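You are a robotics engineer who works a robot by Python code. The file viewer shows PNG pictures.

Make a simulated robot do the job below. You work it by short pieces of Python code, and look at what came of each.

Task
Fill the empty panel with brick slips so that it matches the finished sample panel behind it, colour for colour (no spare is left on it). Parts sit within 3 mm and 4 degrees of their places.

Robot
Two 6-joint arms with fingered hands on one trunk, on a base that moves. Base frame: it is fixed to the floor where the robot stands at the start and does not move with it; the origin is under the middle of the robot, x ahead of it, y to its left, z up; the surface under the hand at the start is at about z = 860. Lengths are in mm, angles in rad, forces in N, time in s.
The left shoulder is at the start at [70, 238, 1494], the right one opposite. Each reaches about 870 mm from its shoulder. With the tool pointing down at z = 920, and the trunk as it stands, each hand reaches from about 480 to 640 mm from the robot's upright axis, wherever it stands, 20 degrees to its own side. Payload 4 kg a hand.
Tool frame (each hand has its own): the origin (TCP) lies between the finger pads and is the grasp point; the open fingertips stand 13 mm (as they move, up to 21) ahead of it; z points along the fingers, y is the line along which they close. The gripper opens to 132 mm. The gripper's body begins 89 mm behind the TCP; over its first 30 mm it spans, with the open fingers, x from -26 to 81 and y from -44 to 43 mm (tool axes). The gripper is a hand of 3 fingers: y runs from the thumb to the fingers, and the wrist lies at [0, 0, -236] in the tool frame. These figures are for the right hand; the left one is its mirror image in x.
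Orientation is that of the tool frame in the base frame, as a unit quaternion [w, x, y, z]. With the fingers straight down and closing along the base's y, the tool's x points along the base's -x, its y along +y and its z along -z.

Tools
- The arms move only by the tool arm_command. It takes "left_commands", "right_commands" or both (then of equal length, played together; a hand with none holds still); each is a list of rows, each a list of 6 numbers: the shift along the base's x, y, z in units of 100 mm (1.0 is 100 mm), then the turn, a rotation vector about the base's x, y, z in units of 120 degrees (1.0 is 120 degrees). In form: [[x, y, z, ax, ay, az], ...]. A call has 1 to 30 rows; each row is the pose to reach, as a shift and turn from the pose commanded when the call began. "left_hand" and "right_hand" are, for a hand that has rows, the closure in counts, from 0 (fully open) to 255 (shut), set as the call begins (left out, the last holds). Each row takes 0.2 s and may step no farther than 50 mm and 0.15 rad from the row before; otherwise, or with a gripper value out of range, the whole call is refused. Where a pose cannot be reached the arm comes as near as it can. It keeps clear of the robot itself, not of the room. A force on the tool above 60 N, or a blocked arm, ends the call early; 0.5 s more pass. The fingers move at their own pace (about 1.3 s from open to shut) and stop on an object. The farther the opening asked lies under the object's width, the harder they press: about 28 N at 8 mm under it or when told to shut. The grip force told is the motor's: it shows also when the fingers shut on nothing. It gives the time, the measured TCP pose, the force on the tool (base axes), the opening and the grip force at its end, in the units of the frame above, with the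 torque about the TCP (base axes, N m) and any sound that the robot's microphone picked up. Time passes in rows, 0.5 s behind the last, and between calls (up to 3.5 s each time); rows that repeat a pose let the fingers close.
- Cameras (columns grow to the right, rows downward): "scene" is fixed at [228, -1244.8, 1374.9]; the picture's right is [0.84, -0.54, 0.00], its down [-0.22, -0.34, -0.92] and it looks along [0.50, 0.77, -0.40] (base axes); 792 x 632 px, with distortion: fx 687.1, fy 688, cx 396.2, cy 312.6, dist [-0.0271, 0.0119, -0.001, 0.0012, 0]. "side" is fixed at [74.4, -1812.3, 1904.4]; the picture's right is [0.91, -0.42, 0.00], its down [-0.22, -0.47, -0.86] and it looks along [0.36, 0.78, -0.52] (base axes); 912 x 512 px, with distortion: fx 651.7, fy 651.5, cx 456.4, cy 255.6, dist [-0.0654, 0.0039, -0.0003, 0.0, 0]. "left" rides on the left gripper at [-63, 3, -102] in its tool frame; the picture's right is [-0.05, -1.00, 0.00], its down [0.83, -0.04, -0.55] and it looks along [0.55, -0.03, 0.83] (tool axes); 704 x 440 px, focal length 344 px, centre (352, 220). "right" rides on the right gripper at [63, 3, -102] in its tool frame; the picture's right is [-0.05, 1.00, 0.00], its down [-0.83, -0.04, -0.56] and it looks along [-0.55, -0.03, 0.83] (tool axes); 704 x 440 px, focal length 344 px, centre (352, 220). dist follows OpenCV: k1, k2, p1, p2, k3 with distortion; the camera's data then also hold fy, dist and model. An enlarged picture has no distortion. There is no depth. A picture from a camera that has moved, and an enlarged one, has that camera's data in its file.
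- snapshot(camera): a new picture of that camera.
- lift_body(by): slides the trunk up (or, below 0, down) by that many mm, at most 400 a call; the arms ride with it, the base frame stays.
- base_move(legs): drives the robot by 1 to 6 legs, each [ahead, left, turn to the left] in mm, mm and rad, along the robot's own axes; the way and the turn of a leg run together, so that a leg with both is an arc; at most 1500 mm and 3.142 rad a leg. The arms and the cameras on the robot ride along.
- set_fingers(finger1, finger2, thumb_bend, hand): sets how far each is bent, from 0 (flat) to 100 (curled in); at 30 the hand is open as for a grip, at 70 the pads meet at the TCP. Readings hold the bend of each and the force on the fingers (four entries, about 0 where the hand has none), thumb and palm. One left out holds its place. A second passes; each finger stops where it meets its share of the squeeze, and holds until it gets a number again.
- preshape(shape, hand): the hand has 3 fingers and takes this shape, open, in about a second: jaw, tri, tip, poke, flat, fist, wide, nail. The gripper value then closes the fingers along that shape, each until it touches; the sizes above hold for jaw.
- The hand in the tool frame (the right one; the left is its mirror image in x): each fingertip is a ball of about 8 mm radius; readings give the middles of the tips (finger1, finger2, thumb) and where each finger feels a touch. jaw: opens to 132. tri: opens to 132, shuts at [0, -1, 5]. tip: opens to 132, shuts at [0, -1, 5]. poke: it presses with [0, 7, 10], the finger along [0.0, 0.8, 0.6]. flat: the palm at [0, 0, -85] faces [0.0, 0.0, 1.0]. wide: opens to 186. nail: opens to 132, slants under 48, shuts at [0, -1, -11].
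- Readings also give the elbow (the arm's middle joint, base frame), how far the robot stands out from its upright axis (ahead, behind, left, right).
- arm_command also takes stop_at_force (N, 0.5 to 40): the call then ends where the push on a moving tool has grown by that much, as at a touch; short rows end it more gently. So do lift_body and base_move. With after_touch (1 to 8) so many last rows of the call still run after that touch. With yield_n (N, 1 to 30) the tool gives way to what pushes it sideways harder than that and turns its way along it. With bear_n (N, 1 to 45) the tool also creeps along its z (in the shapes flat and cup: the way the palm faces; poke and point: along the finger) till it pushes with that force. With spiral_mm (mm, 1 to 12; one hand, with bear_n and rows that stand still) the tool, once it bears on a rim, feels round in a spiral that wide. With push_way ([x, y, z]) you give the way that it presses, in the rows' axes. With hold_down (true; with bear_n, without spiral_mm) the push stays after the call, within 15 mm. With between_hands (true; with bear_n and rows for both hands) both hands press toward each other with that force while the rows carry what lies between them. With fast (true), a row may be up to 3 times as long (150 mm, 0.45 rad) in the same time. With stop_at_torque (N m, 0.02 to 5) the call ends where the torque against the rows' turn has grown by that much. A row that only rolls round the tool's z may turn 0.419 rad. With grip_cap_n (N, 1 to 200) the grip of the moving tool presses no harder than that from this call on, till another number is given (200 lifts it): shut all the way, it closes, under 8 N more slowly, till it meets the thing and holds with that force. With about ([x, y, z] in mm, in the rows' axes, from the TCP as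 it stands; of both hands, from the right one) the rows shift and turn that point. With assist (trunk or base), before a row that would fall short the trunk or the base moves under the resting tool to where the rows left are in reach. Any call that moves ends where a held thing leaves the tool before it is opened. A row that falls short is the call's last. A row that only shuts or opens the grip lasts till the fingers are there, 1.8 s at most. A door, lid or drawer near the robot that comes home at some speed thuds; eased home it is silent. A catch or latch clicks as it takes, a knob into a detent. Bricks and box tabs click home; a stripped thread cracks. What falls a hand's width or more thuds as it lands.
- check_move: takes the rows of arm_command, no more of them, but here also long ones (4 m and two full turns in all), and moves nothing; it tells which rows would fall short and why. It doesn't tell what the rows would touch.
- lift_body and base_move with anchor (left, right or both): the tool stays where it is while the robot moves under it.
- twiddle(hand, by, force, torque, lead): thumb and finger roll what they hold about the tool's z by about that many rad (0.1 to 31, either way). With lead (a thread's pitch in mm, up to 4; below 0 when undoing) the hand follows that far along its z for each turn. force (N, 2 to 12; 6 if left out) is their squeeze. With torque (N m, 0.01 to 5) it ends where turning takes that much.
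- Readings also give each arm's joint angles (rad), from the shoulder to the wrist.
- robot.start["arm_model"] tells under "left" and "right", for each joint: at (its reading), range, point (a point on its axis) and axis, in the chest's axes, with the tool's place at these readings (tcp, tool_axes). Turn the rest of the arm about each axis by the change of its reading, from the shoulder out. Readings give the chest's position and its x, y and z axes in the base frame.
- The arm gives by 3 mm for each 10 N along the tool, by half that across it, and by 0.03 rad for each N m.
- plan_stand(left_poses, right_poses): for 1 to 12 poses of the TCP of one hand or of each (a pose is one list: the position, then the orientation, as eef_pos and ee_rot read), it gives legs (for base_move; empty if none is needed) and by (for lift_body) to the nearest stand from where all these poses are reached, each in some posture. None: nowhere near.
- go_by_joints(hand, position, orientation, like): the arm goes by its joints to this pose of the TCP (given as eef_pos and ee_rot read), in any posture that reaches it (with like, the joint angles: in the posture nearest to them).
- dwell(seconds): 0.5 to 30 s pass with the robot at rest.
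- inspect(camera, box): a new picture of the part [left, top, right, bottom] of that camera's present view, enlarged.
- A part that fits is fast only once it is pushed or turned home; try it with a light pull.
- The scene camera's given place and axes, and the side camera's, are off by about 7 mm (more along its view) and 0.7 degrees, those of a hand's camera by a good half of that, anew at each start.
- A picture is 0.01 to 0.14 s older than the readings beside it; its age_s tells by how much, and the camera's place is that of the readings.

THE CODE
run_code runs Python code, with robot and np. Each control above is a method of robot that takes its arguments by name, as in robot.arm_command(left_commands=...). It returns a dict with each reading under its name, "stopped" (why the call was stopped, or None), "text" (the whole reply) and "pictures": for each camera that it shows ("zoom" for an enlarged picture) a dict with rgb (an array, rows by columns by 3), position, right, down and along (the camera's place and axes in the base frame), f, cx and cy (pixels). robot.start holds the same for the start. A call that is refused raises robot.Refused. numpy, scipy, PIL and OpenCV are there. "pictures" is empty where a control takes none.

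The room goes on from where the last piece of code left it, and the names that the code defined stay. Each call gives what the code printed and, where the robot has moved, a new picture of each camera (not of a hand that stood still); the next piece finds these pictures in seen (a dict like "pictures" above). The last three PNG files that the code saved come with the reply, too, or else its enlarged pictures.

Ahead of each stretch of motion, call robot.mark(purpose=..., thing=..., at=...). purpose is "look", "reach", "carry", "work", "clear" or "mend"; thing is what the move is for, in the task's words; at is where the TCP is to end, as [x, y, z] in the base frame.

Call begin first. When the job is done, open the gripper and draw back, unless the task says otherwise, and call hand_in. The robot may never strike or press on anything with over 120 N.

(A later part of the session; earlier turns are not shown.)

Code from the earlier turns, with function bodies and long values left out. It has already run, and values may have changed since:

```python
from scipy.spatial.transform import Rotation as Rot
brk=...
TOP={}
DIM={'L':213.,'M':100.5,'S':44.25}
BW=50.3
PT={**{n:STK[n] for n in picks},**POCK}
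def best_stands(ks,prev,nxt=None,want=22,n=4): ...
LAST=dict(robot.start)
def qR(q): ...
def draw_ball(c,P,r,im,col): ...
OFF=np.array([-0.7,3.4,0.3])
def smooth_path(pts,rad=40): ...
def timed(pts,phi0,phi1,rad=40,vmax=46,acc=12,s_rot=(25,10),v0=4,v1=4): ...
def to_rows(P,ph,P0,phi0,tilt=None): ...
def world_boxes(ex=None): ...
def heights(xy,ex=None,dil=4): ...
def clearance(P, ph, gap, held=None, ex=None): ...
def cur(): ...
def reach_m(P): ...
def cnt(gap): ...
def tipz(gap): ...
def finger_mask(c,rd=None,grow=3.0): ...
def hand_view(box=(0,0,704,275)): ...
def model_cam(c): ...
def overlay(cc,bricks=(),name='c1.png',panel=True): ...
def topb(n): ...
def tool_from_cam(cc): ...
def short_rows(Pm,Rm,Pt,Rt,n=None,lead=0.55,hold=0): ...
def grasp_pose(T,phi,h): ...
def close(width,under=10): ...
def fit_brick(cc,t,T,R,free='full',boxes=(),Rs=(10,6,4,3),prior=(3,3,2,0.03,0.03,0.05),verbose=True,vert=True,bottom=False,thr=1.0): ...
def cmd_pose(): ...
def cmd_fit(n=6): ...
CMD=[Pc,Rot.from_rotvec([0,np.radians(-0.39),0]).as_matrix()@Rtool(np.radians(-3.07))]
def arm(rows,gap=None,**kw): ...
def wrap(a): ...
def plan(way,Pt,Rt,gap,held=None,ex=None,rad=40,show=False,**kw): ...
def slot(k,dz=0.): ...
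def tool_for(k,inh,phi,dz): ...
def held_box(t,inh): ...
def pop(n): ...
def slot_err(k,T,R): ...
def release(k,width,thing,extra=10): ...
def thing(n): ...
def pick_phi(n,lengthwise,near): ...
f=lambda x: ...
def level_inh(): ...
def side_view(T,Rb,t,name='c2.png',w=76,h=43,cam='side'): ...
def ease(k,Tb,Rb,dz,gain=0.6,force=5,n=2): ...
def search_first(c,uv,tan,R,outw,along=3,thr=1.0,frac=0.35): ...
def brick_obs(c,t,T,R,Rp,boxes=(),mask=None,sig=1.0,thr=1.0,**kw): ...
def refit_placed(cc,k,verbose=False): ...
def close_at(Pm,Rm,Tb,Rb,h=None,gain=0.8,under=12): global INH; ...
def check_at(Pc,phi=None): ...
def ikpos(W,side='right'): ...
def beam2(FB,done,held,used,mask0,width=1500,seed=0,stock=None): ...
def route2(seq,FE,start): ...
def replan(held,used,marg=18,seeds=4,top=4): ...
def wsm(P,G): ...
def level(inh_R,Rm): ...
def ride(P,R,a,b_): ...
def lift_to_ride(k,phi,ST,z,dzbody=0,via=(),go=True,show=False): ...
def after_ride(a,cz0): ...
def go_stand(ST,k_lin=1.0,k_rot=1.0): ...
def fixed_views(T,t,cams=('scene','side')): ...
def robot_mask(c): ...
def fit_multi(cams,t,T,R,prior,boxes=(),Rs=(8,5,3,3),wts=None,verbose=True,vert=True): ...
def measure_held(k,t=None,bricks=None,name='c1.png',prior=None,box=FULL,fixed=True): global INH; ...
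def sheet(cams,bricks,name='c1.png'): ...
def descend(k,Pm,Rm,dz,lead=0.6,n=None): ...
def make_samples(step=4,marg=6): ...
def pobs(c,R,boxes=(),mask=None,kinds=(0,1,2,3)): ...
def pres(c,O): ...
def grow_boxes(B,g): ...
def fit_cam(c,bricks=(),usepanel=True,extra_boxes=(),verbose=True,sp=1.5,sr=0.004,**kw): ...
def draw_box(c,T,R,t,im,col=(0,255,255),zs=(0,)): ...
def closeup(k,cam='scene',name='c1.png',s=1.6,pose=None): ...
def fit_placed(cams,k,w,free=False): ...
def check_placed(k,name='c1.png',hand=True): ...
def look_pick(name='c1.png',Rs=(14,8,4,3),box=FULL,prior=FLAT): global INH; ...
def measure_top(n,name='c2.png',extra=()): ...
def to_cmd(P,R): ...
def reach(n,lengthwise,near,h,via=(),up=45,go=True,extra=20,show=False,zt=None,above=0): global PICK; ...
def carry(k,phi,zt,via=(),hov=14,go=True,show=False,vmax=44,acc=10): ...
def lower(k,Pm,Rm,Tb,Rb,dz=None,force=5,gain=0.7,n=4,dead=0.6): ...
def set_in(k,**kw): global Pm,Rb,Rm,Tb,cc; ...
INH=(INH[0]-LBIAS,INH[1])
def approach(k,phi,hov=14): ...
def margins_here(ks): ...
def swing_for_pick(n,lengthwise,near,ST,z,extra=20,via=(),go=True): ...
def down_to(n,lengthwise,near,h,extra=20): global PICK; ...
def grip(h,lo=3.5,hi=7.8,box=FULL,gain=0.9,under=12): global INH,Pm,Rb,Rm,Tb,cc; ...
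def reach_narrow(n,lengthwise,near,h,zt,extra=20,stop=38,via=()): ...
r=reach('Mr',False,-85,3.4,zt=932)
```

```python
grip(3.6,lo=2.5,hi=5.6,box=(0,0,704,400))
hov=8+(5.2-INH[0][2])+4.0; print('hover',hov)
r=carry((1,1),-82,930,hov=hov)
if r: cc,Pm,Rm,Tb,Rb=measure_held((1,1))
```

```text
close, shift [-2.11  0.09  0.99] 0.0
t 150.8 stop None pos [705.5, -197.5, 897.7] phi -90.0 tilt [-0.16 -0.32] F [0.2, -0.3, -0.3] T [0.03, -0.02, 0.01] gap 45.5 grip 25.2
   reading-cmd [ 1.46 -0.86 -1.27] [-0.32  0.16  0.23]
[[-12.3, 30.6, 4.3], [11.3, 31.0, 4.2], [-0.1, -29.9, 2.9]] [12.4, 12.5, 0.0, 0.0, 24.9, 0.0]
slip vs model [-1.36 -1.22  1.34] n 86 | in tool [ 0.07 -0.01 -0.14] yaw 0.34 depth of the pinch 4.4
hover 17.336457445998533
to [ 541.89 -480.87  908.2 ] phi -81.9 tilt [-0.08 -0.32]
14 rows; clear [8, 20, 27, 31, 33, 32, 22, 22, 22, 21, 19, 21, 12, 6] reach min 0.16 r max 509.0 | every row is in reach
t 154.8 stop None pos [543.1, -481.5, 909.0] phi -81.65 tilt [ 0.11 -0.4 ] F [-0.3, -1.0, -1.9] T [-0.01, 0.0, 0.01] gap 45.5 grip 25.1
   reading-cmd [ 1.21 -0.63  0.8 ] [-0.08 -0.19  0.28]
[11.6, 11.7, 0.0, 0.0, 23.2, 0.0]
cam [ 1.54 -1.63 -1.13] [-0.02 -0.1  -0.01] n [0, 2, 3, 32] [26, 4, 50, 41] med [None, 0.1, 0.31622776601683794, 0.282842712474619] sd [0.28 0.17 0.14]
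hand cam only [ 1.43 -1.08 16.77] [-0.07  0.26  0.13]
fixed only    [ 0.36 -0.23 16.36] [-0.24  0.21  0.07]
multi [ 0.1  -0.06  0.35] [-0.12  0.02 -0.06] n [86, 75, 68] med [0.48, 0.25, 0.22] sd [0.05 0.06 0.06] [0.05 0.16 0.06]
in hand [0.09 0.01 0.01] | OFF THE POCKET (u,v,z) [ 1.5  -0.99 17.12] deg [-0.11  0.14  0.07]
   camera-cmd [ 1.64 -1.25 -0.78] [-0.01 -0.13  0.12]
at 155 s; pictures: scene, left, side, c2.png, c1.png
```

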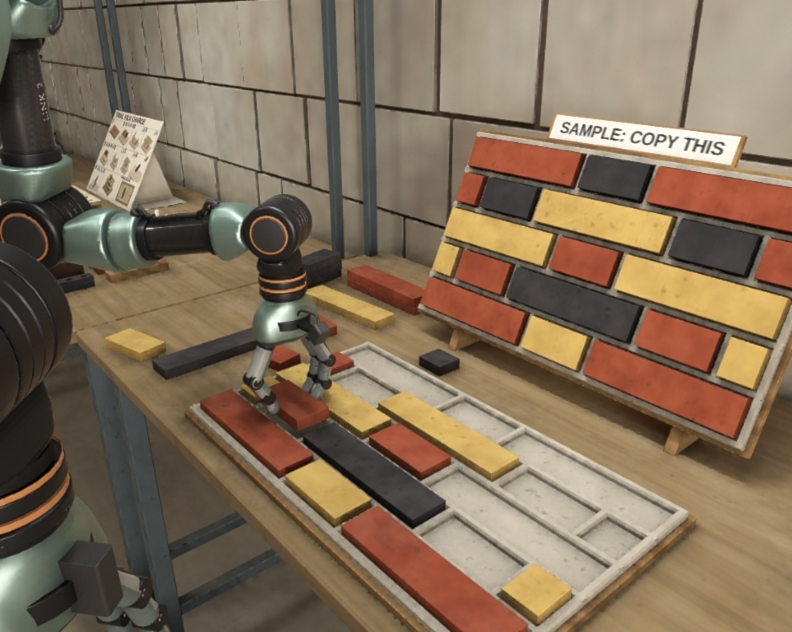

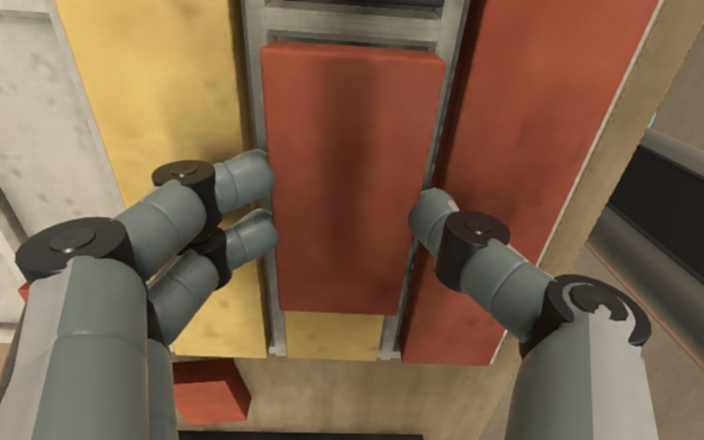

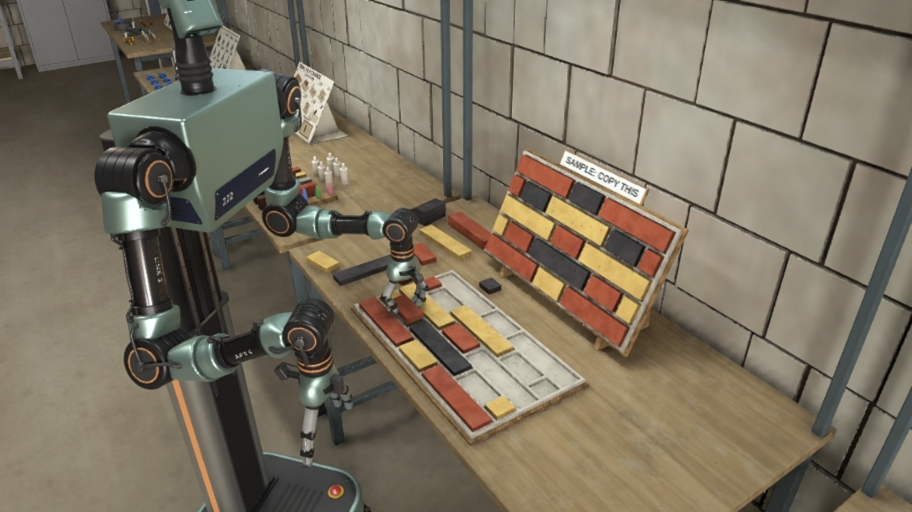

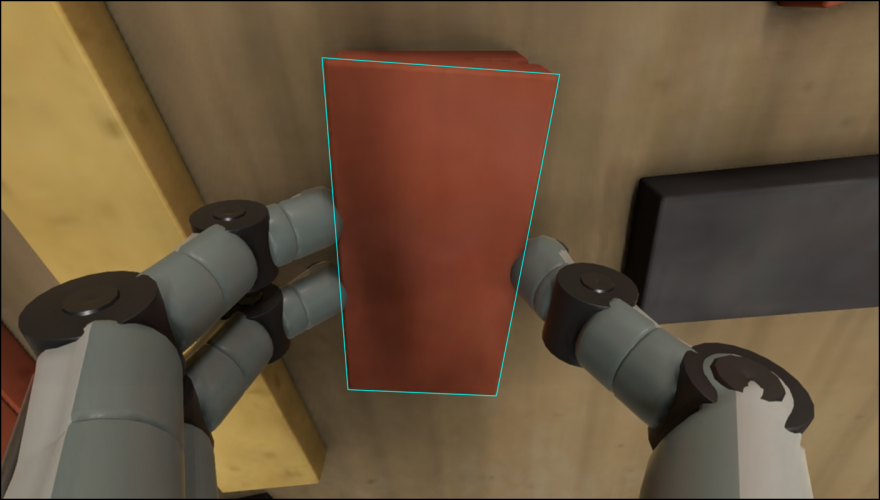

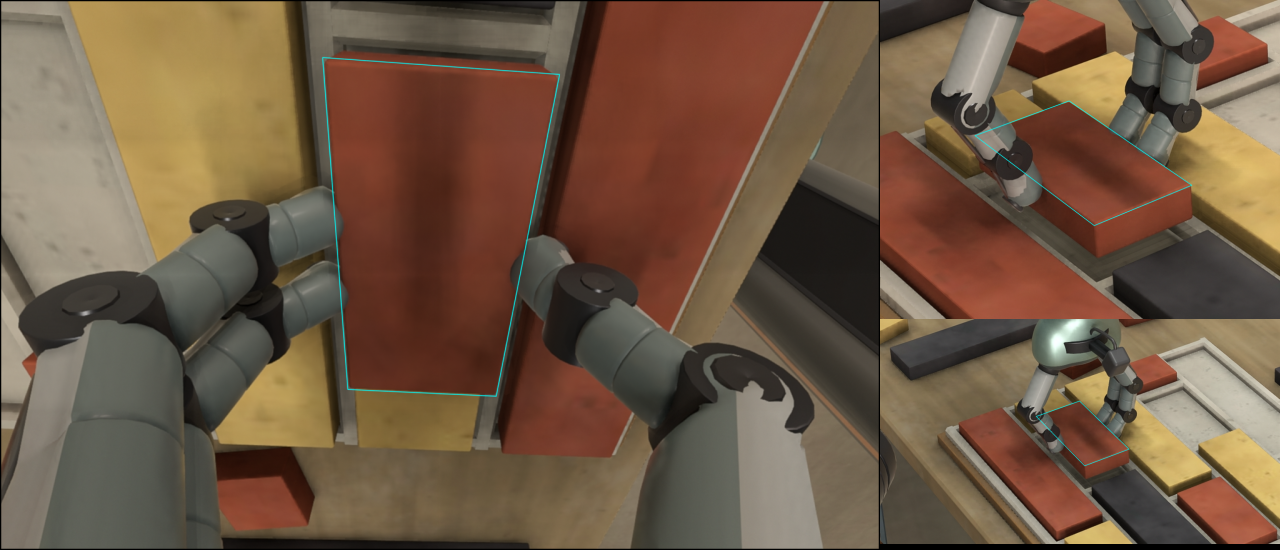

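```python
import types
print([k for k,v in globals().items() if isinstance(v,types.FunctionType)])
print(PICK, BW, DIM, OFF)
cc,Pm,Rm,Tb,Rb=measure_held((1,1))
```

```text
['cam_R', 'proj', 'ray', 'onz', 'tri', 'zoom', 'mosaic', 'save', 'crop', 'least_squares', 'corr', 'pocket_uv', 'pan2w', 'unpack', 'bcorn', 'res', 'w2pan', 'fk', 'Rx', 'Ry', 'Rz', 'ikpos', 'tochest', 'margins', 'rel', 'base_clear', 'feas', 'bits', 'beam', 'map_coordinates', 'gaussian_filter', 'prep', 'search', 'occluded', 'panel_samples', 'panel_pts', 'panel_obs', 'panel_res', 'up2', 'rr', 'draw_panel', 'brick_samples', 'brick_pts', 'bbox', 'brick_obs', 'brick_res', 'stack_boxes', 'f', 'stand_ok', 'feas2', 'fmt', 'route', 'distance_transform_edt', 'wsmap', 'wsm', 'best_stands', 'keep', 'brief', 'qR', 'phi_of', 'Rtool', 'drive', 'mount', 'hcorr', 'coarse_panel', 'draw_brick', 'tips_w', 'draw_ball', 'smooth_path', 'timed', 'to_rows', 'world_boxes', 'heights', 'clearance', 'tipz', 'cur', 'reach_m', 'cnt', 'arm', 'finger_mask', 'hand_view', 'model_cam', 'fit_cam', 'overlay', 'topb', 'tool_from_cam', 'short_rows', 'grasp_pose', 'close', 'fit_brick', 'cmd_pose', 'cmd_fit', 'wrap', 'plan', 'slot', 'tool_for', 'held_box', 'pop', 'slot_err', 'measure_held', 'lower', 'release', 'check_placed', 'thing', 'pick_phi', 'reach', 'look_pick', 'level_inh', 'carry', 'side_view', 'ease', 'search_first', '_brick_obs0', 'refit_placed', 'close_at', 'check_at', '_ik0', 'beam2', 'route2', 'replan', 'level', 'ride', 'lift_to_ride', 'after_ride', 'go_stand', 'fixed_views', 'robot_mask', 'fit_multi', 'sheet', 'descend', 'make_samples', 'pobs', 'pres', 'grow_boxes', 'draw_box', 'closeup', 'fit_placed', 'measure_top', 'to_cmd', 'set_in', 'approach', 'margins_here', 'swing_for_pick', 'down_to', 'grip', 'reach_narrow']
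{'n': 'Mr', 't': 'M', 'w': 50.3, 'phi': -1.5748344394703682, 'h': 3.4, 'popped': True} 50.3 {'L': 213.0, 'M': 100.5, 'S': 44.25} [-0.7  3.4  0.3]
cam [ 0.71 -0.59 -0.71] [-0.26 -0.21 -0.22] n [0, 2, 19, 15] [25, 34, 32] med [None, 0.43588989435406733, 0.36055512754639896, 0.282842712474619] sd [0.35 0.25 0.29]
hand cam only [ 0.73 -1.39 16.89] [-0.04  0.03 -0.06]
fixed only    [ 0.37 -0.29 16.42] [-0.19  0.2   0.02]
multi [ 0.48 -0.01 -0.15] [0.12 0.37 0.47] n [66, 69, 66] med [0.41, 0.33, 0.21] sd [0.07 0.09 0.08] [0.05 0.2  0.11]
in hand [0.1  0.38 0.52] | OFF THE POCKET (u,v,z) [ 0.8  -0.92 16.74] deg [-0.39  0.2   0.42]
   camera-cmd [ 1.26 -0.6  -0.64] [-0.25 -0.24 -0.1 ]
at 155 s; pictures: c1.png
```

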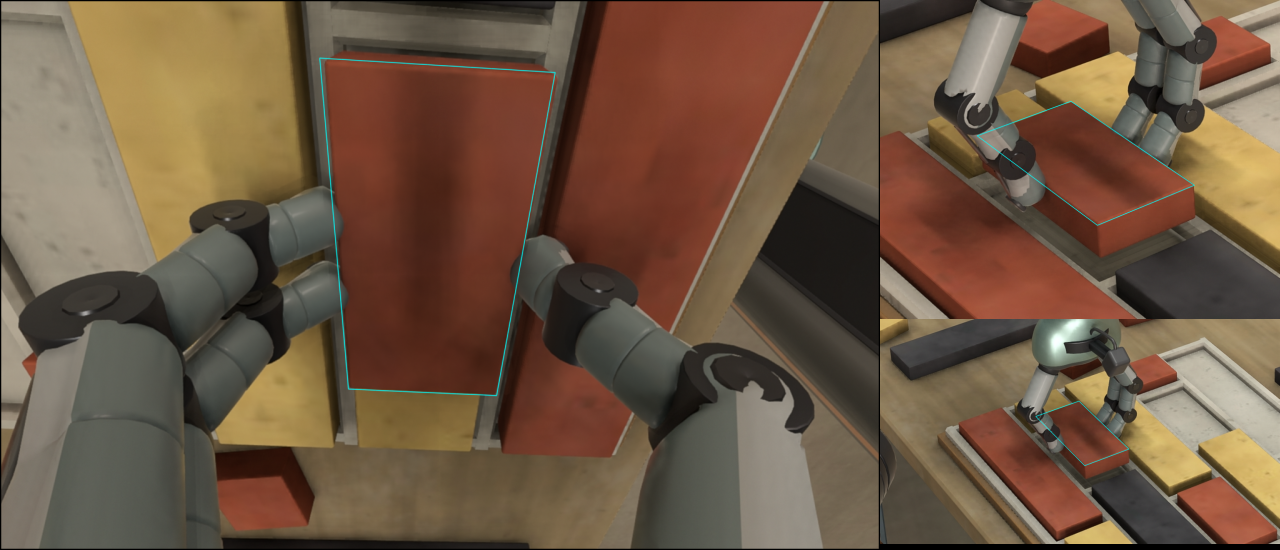

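```python
k=(1,1); T0,R0=slot(k)
def lower_blocked(k,vb=0.4,gain=0.8,dz=None,force=4):
    T0,R0=slot(k); dz=dz or 7.8+(5.2-INH[0][2])
    D=(T0+R0[:,1]*vb-Tb); D[:2]*=gain; D[2]+=dz
    e,w=slot_err(k,Tb,Rb); w=w*[0,0,1]; w=w*(np.abs(w)>0.5); wv=-R0@np.radians(w)*0.7
    rows=short_rows(Pm,Rm,Pm+D,Rot.from_rotvec(wv).as_matrix()@Rm,n=3,lead=0.5); print('lower',D,'to dz',round(dz,1))
    r=arm(rows,stop_at_force=force); print(r['left_finger forces']); return r
Tb=Tb+R0@np.array([0.3,0,0.15])
robot.mark(purpose='carry',thing=thing('Mr'),at=[float(v) for v in T0+OFF+[0,0,13]])
r=lower_blocked(k,dz=12.6)
cc,Pm,Rm,Tb,Rb=measure_held(k)
```

```text
lower [ 0.93  1.02 -4.29] to dz 12.6
t 155.7 stop None pos [543.4, -479.6, 903.7] phi -81.65 tilt [ 0.11 -0.4 ] F [0.2, 0.1, -0.8] T [-0.05, 0.03, -0.01] gap 45.5 grip 25.4
   reading-cmd [ 0.58  0.26 -0.21] [-0.08 -0.19  0.28]
[11.6, 11.7, 0.0, 0.0, 23.3, 0.1]
cam [-1.89 -0.44 -0.06] [-0.04 -0.29 -0.35] n [0, 0, 16, 29] [28, 50, 42] med [None, None, 0.34641016151377546, 0.31622776601683794] sd [0.26 0.17 0.13]
hand cam only [-1.2   0.29 11.63] [ 0.08  0.17 -0.06]
fixed only    [-1.92  1.39 11.1 ] [-0.07  0.23 -0.01]
multi [ 0.22 -0.53  0.39] [ 0.01  0.1  -0.04] n [64, 71, 78] med [0.38, 0.27, 0.18] sd [0.05 0.1  0.08] [0.05 0.17 0.06]
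in hand [-0.38  0.08 -0.02] | OFF THE POCKET (u,v,z) [-0.64  0.44 12.01] deg [-0.02  0.2  -0.1 ]
   camera-cmd [ 1.7   0.51 -1.63] [-0.08 -0.31 -0.06]
at 156 s; pictures: scene, left, side, c1.png
```

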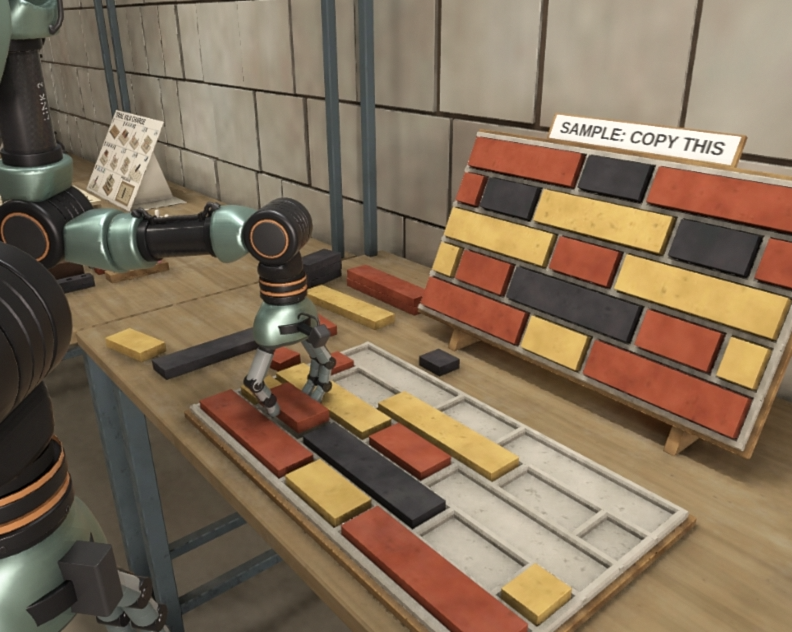

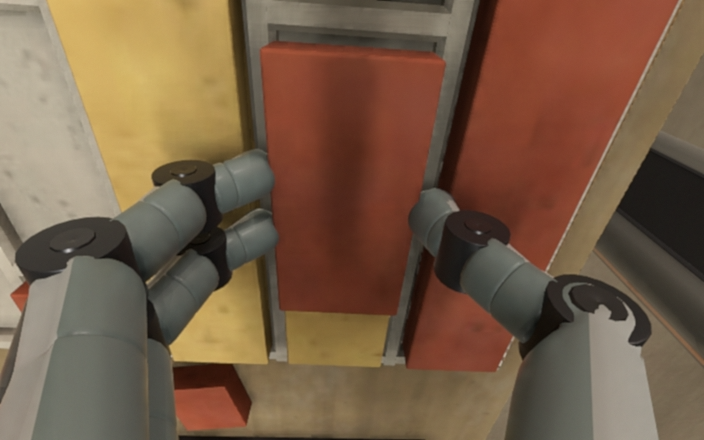

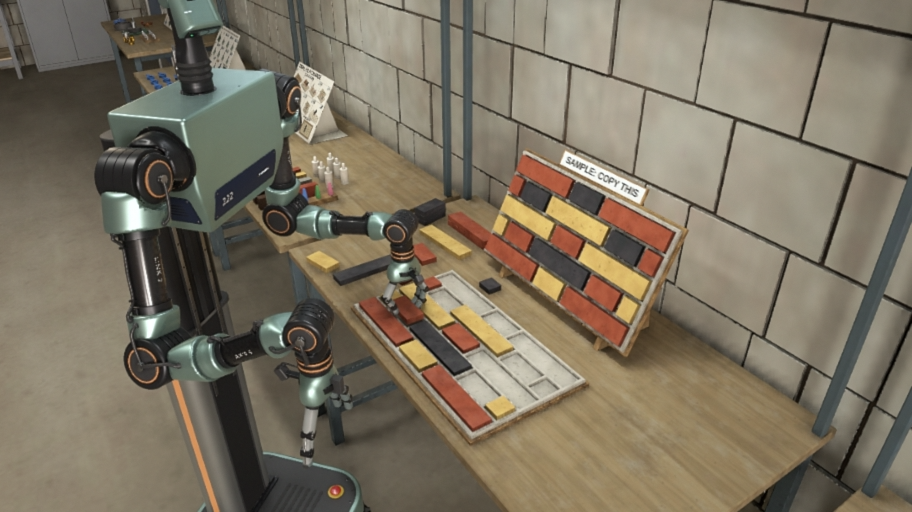

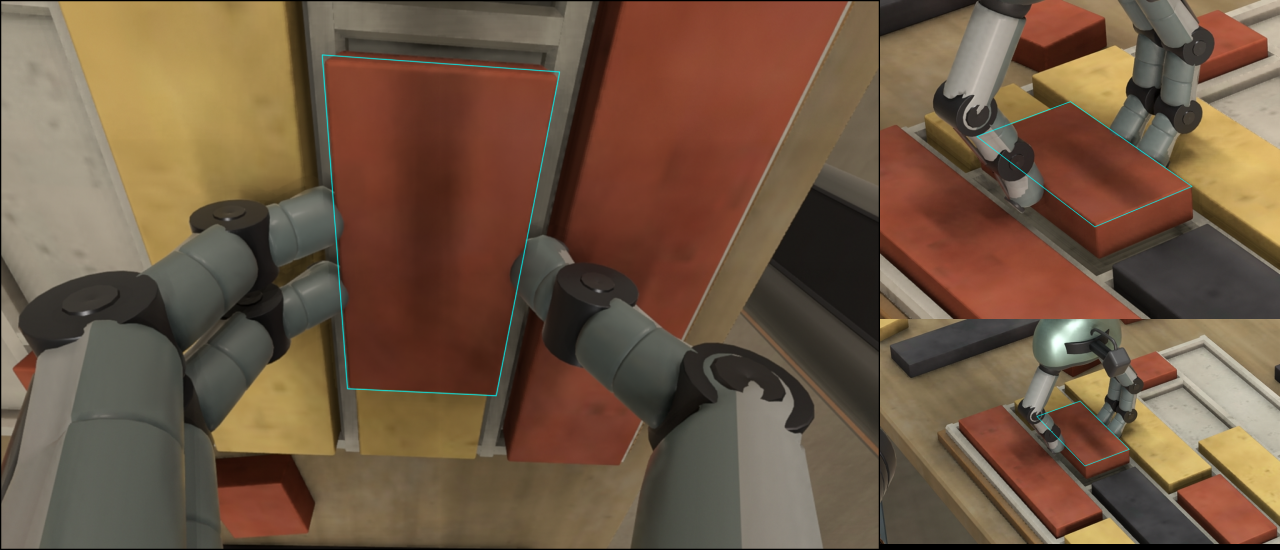

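```python
robot.mark(purpose='clear',thing=thing('Mr'),at=[float(v) for v in CMD[0]+[0,0,1]])
r=arm([[0,0,0.01,0,0,0]],BW+8); print(r['left_fingertips'],r['left_finger forces'])
cams=check_placed((1,1)); closeup((1,1),'scene','c2.png',1.6)
```

```text
t 156.4 stop None pos [544.5, -480.1, 904.7] phi -81.65 tilt [ 0.12 -0.56] F [-0.2, 0.2, 0.9] T [0.03, 0.0, 0.01] gap 49.2 grip 0.1
   reading-cmd [ 1.68 -0.24 -0.21] [-0.24 -0.2   0.28]
[[-12.5, 33.0, 4.9], [12.5, 33.3, 5.5], [0.4, -33.1, 4.3]] [0.0, 0.0, 0.0, 0.1, 0.0, 0.1]
cam [ 2.61 -0.28 -2.42] [0.09 0.3  0.39] n [0, 0, 14, 26] [35, 50, 43] med [None, None, 0.469041575982343, 0.7] sd [0.29 0.18 0.13]
PLACED (1, 1) flat fit [-0.62  0.25] 0.44 [(93, 0.78), (54, 0.52), (68, 0.32)] | free fit [-0.91  0.56 -0.73] [0.22 0.54 0.64]
at 157 s; pictures: scene, left, side, c1.png, c2.png
```

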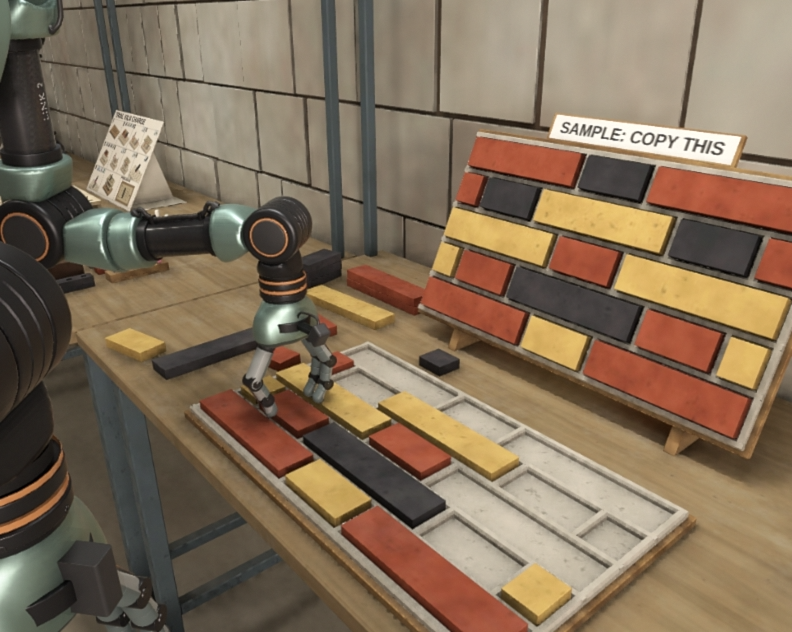

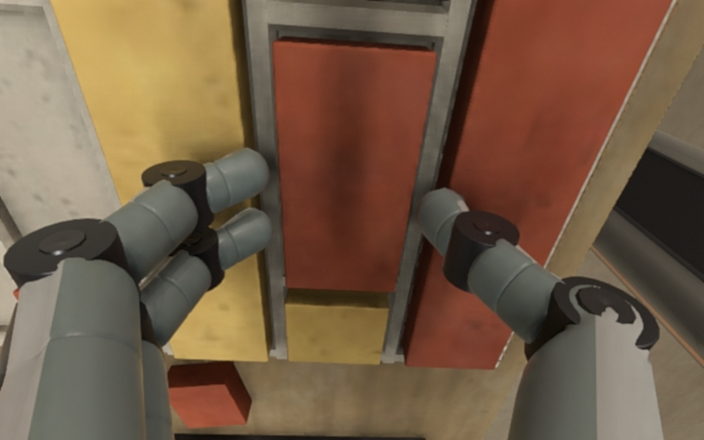

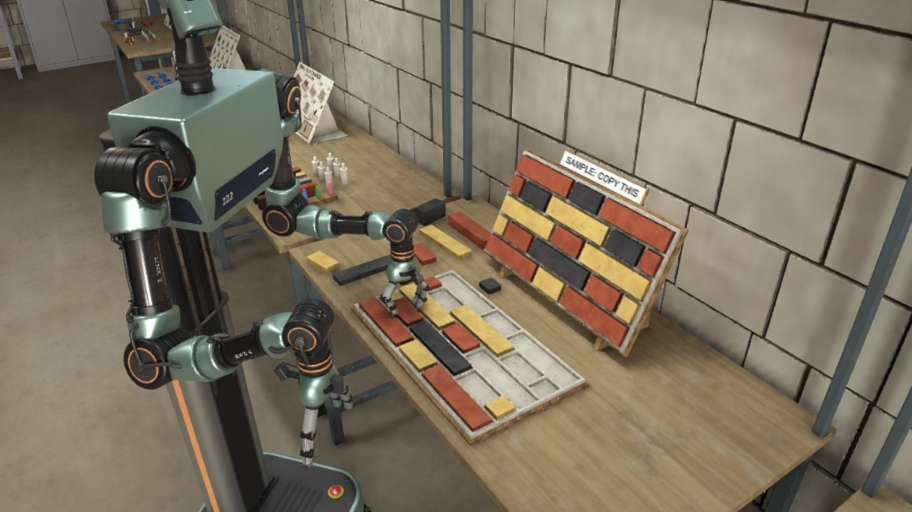

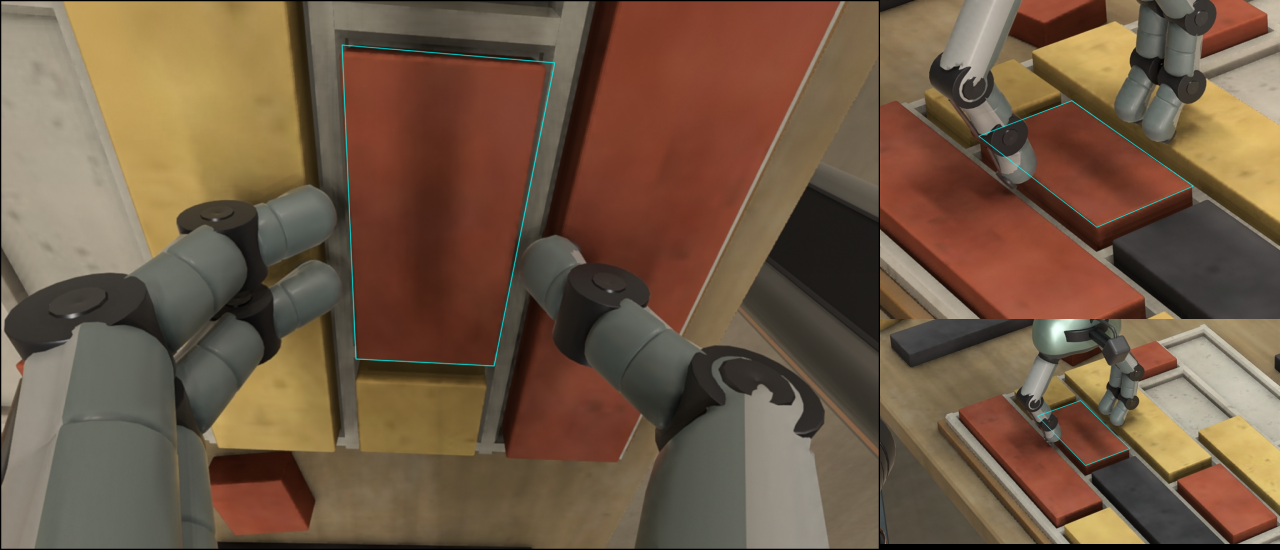

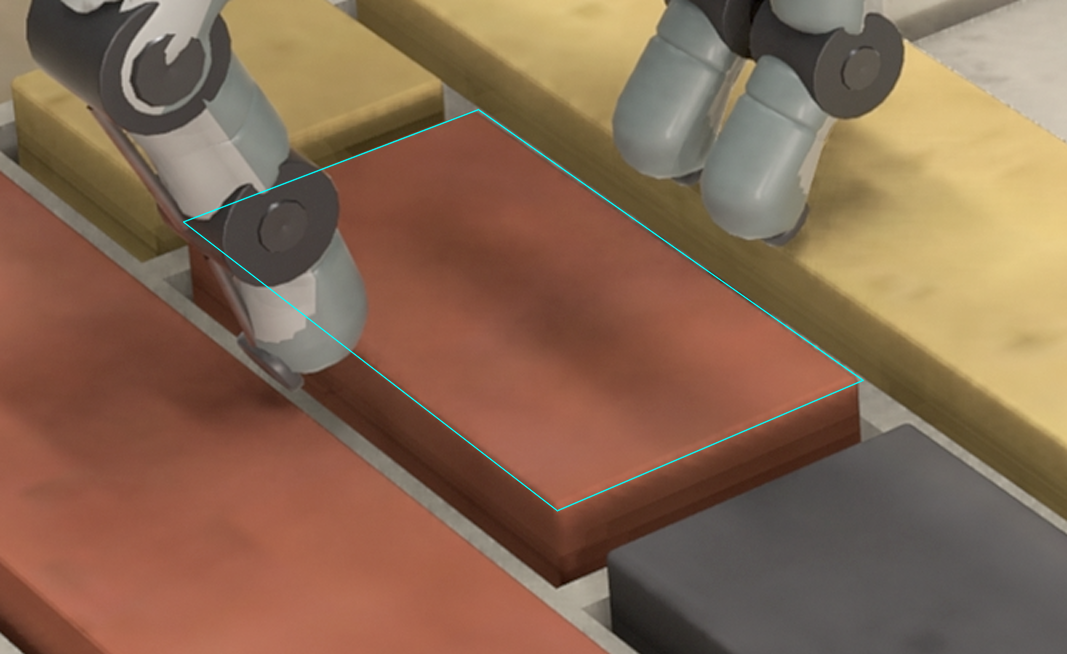

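```python
measure_top('Ly')
print(TOP['Ly'], brk['Ly'])
```

```text
multi [ 0.01  0.01 -0.01] [ 0.   -0.   -0.02] n [136, 185] med [0.22, 0.14] sd [0.06 0.11 0.03] [0.01 0.01 0.04]
Ly moved by [-0.05 -0.19 -0.02] 3.82
[ 803.89 -160.56  878.09    1.79] {'n': 3, 't': 'L', 'sc': [(842, 165), (915, 144), (1183, 250), (1108, 278)], 'si': [(850, 240), (925, 214), (1161, 368), (1085, 397)], 'r': [None, None, (1214, 1241), (1197, 1184)]}
at 157 s; pictures: c2.png
```

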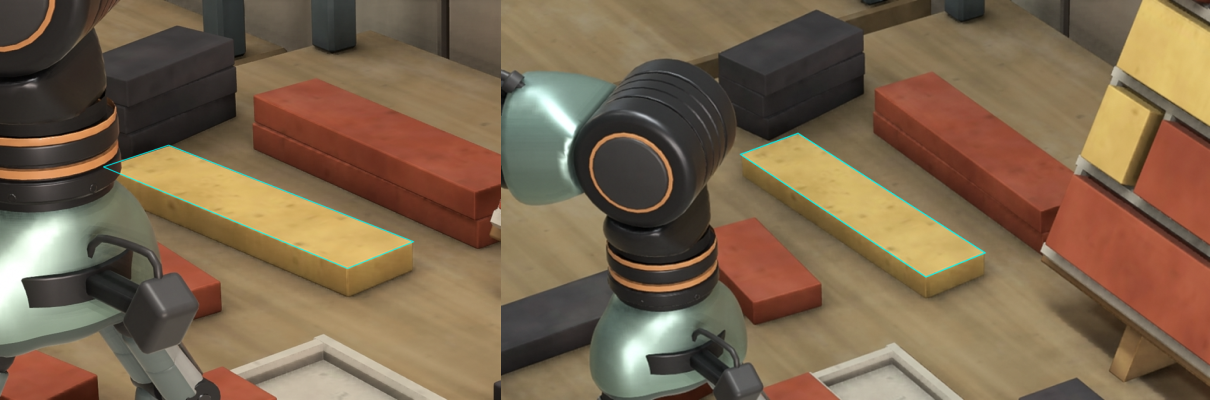

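```python
r=reach('Ly',False,-80,5.3,zt=935,go=False)
r=reach('Ly',False,-80,5.3,zt=935)
if r is not None: cc,Pm,Rm,Tb,Rb=look_pick()
```

```text
to [ 801.09 -157.6   878.09] phi -77.4
15 rows; clear [13, 23, 29, 32, 32, 32, 42, 62, 62, 43, 39, 28, 31, 13, 5] reach min 0.22 r max 609.0 | every row is in reach
to [ 801.09 -157.6   878.09] phi -77.4
15 rows; clear [13, 23, 29, 32, 32, 32, 42, 62, 62, 43, 39, 28, 31, 13, 5] reach min 0.22 r max 609.0 | every row is in reach
t 160.6 stop None pos [801.4, -156.6, 879.2] phi -77.57 tilt [ 0.18 -0.14] F [-0.5, -0.3, 0.1] T [0.01, 0.0, -0.01] gap 68.9 grip 0.1
   reading-cmd [0.31 1.   1.11] [-0.14 -0.18 -0.17]
slip vs model [-1.67  1.    1.41] n 133 | in tool [ 0.86 -0.88 -0.9 ] yaw 0.01 depth of the pinch 5.2
at 161 s; pictures: scene, left, side, c1.png
```

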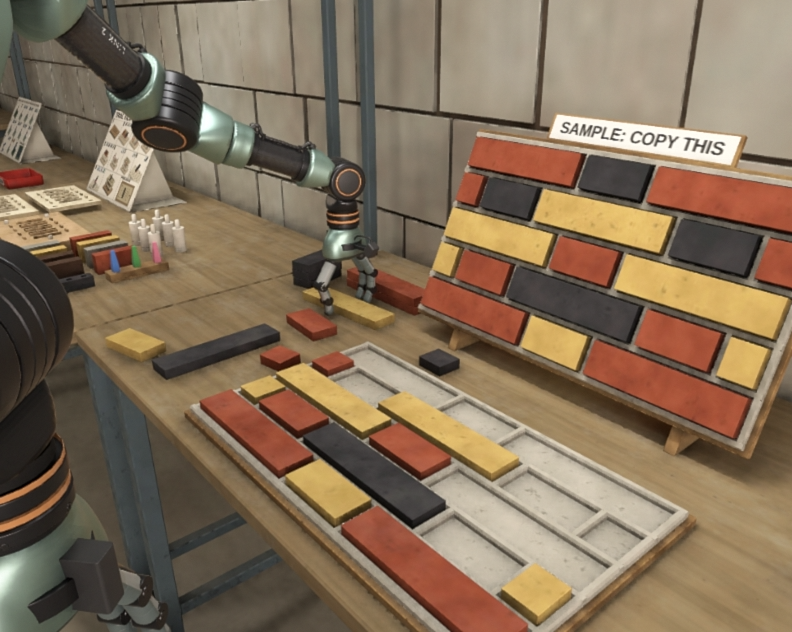

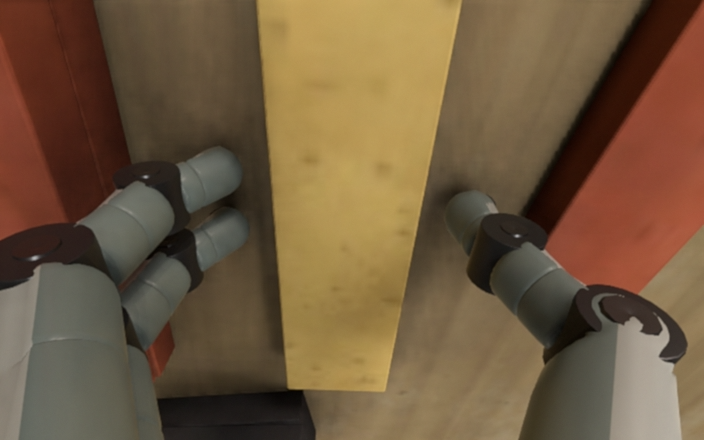

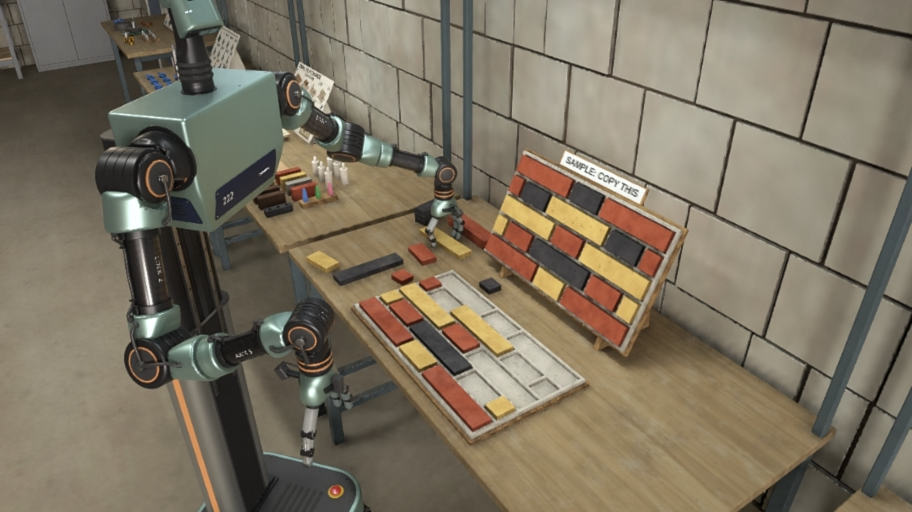

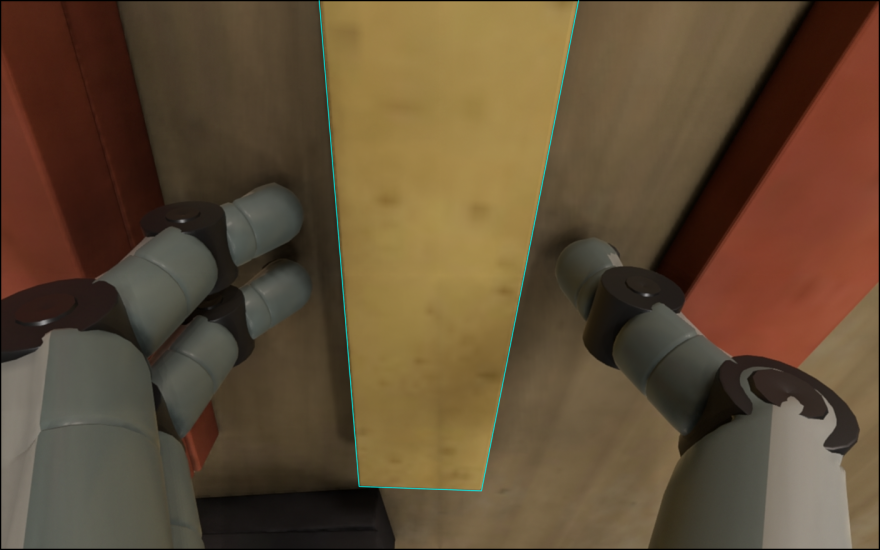

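```python
grip(5.3)
print(list(PT.keys()))
```

```text
close, shift [0 0 0] 0.0
t 161.7 stop None pos [801.1, -157.4, 877.9] phi -77.57 tilt [ 0.11 -0.23] F [-0.7, -0.1, -0.1] T [0.0, -0.04, -0.01] gap 46.2 grip 27.6
   reading-cmd [ 0.01  0.2  -0.19] [-0.23 -0.11 -0.17]
[[-11.6, 30.9, 5.1], [11.7, 31.1, 5.0], [0.2, -30.1, 2.8]] [11.7, 11.9, 0.0, 0.0, 24.5, 0.0]
slip vs model [-2.23  0.37  0.13] n 106 | in tool [ 1.   -0.39 -1.25] yaw 0.02 depth of the pinch 5.6
['Sy', 'Sr', 'My', 'Mr', 'Mk', 'Lk', 'Lr1', 'Ly', 'Lr2', (0, 0), (0, 1), (0, 2), (1, 0), (1, 1), (1, 2), (1, 3), (1, 4), (2, 0), (2, 1), (2, 2), (3, 0), (3, 1), (3, 2), (3, 3), (3, 4), (4, 0), (4, 1), (4, 2)]
at 162 s; pictures: scene, left, side, c2.png
```

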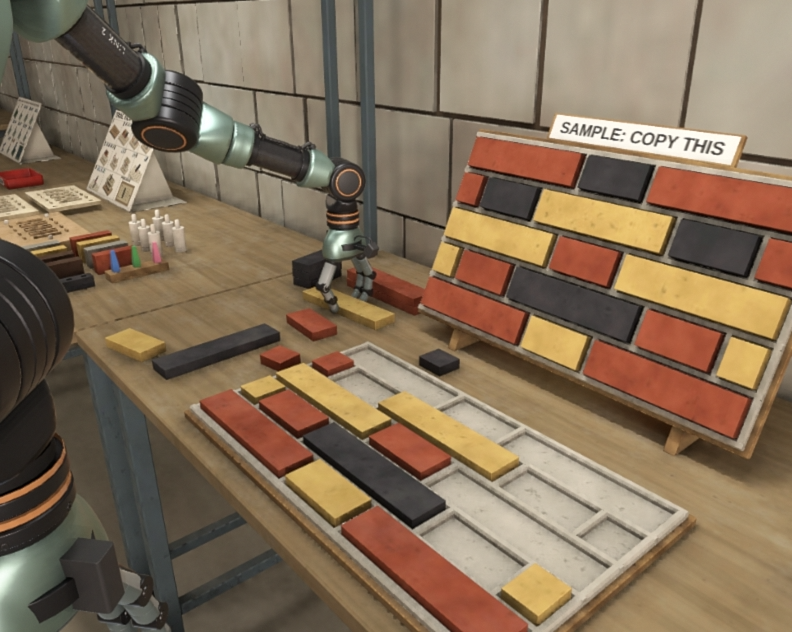

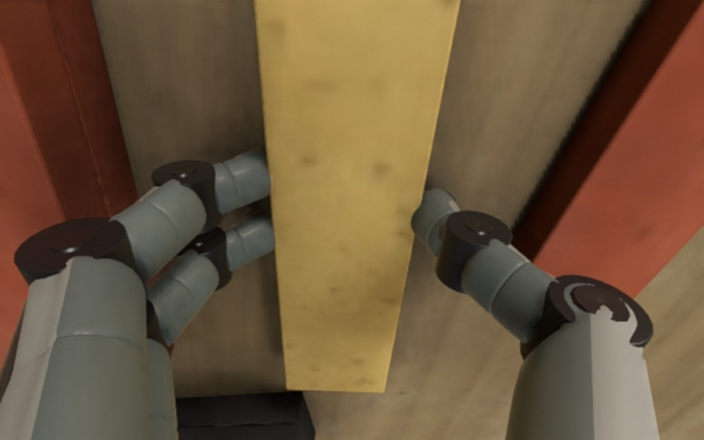

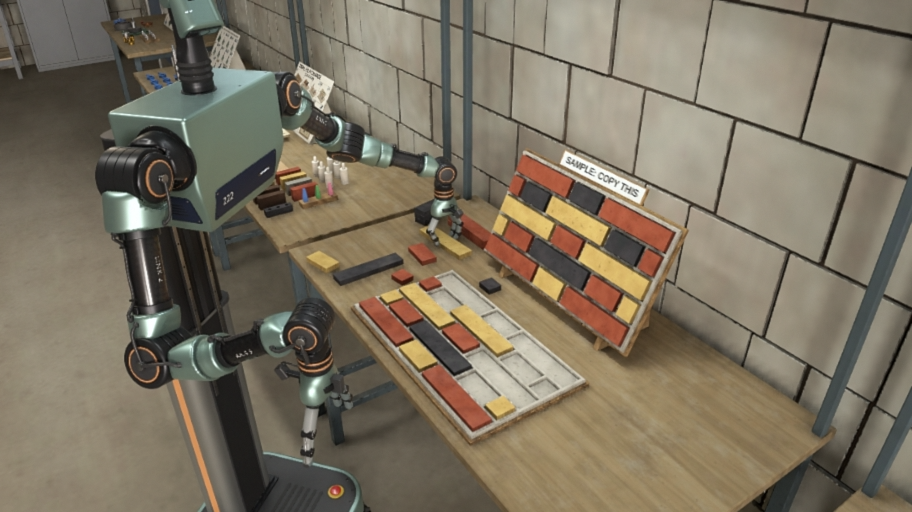

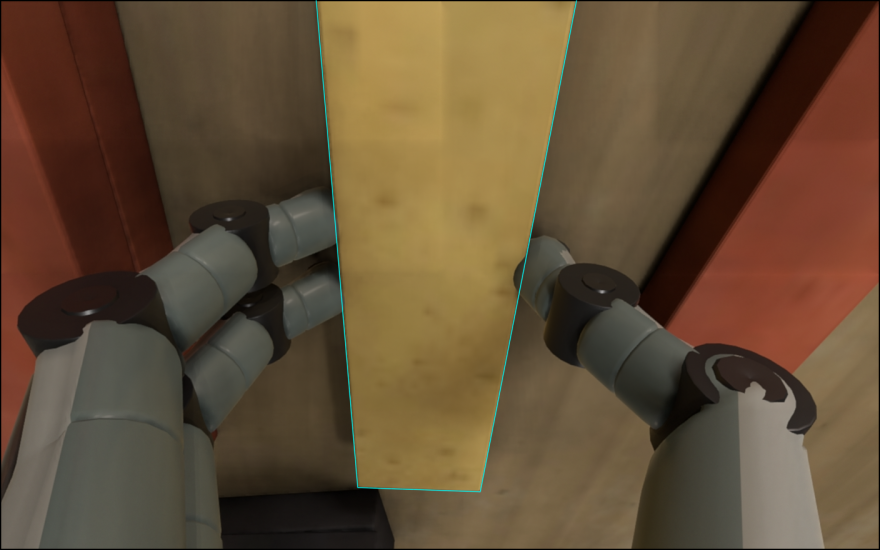

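```python
here=np.array(LAST['robot x, y, heading']); print(here, np.degrees(here[2]))
nx=np.array([90,-850,np.radians(-26)])
ST=best_stands([(2,2),'Mr'],here,nx,want=25)
print('all three:'); best_stands([(2,2),'Mr',(1,3)],here,nx,want=25)
print('next:'); best_stands([(1,3),'Sr',(3,4)],ST,np.array([210,-420,np.radians(-38)]),want=25)
print('alt: Mr,(1,3),Sr'); best_stands([(1,3),'Mr','Sr'],ST,None,want=25)
lift_to_ride((2,2),-82,ST,935,via=[(740,-300,935)],go=False,show=True)
```

```text
[ 107.   -433.4    -0.72] -41.310257028932355
(90, -630, -35) margin 30.0 travel 524.0 clear [307.] [30, 30]
(90, -620, -35) margin 29.0 travel 524.0 clear [306.] [28, 30]
(90, -610, -35) margin 26.0 travel 524.0 clear [304.] [25, 30]
(80, -620, -35) margin 26.0 travel 526.0 clear [316.] [26, 27]
all three:
(60, -600, -41) margin 22.0 travel 532.0 clear [325.] [23, 22, 21]
(60, -610, -41) margin 18.0 travel 532.0 clear [326.] [29, 17, 24]
(60, -590, -41) margin 17.0 travel 532.0 clear [324.] [16, 21, 21]
(50, -600, -41) margin 15.0 travel 536.0 clear [335.] [15, 14, 31]
next:
(100, -860, -23) margin 23.0 travel 872.0 clear [345.] [41, 25, 22]
(110, -870, -20) margin 25.0 travel 932.0 clear [340.] [24, 25, 24]
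(120, -880, -20) margin 25.0 travel 951.0 clear [332.] [27, 25, 37]
(110, -870, -23) margin 22.0 travel 890.0 clear [336.] [43, 21, 35]
alt: Mr,(1,3),Sr
(40, -590, -35) margin 8.0 travel 64.0 clear [351.] [10, 8, 11]
(40, -580, -35) margin 8.0 travel 71.0 clear [350.] [8, 12, 16]
(40, -600, -35) margin 4.0 travel 58.0 clear [352.] [12, 4, 5]
(50, -570, -35) margin 2.0 travel 72.0 clear [339.] [1, 24, 14]
to [ 646.04 -670.2   935.  ] -88.6
[[ 801.09 -157.6   884.91  -77.4     7.86    0.39  605.39]
 [ 801.08 -157.63  901.4   -77.4    24.36    0.41  596.44]
 [ 798.44 -163.79  918.    -77.4    40.95    0.35  584.15]
 [ 790.54 -182.2   929.19  -77.56   52.14    0.33  567.84]
 [ 777.79 -211.92  934.45  -78.02   38.33    0.33  549.02]
 [ 761.8  -250.39  935.    -78.76   37.95    0.4   530.46]
 [ 747.23 -291.17  935.    -79.68   37.95    0.5   516.05]
 [ 734.15 -332.46  935.    -80.71   37.95    0.51  506.22]
 [ 722.07 -374.05  935.    -81.82   32.41    0.44  500.81]
 [ 710.74 -415.85  935.    -82.96   27.96    0.37  499.76]
 [ 699.95 -457.8   935.    -84.11   27.96    0.33  502.91]
 [ 689.29 -499.78  935.    -85.22   27.96    0.31  509.85]
 [ 678.64 -541.76  935.    -86.25   27.96    0.3   520.32]
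 [ 668.01 -583.62  935.    -87.17   27.96    0.2   534.05]
 [ 658.94 -619.35  935.    -87.84   27.96    0.14  548.2 ]
 [ 652.26 -645.69  935.    -88.25   27.96    0.1   559.96]
 [ 647.96 -662.64  935.    -88.47   27.96    0.09  568.09]
 [ 646.04 -670.2   935.    -88.55   27.96    0.08  571.85]]
18 rows; clear [8, 24, 41, 52, 38, 38, 38, 38, 32, 28, 28, 28, 28, 28, 28, 28, 28, 28] reach min 0.08 r max 605.0 | every row is in reach
at 162 s; pictures: scene, side
```

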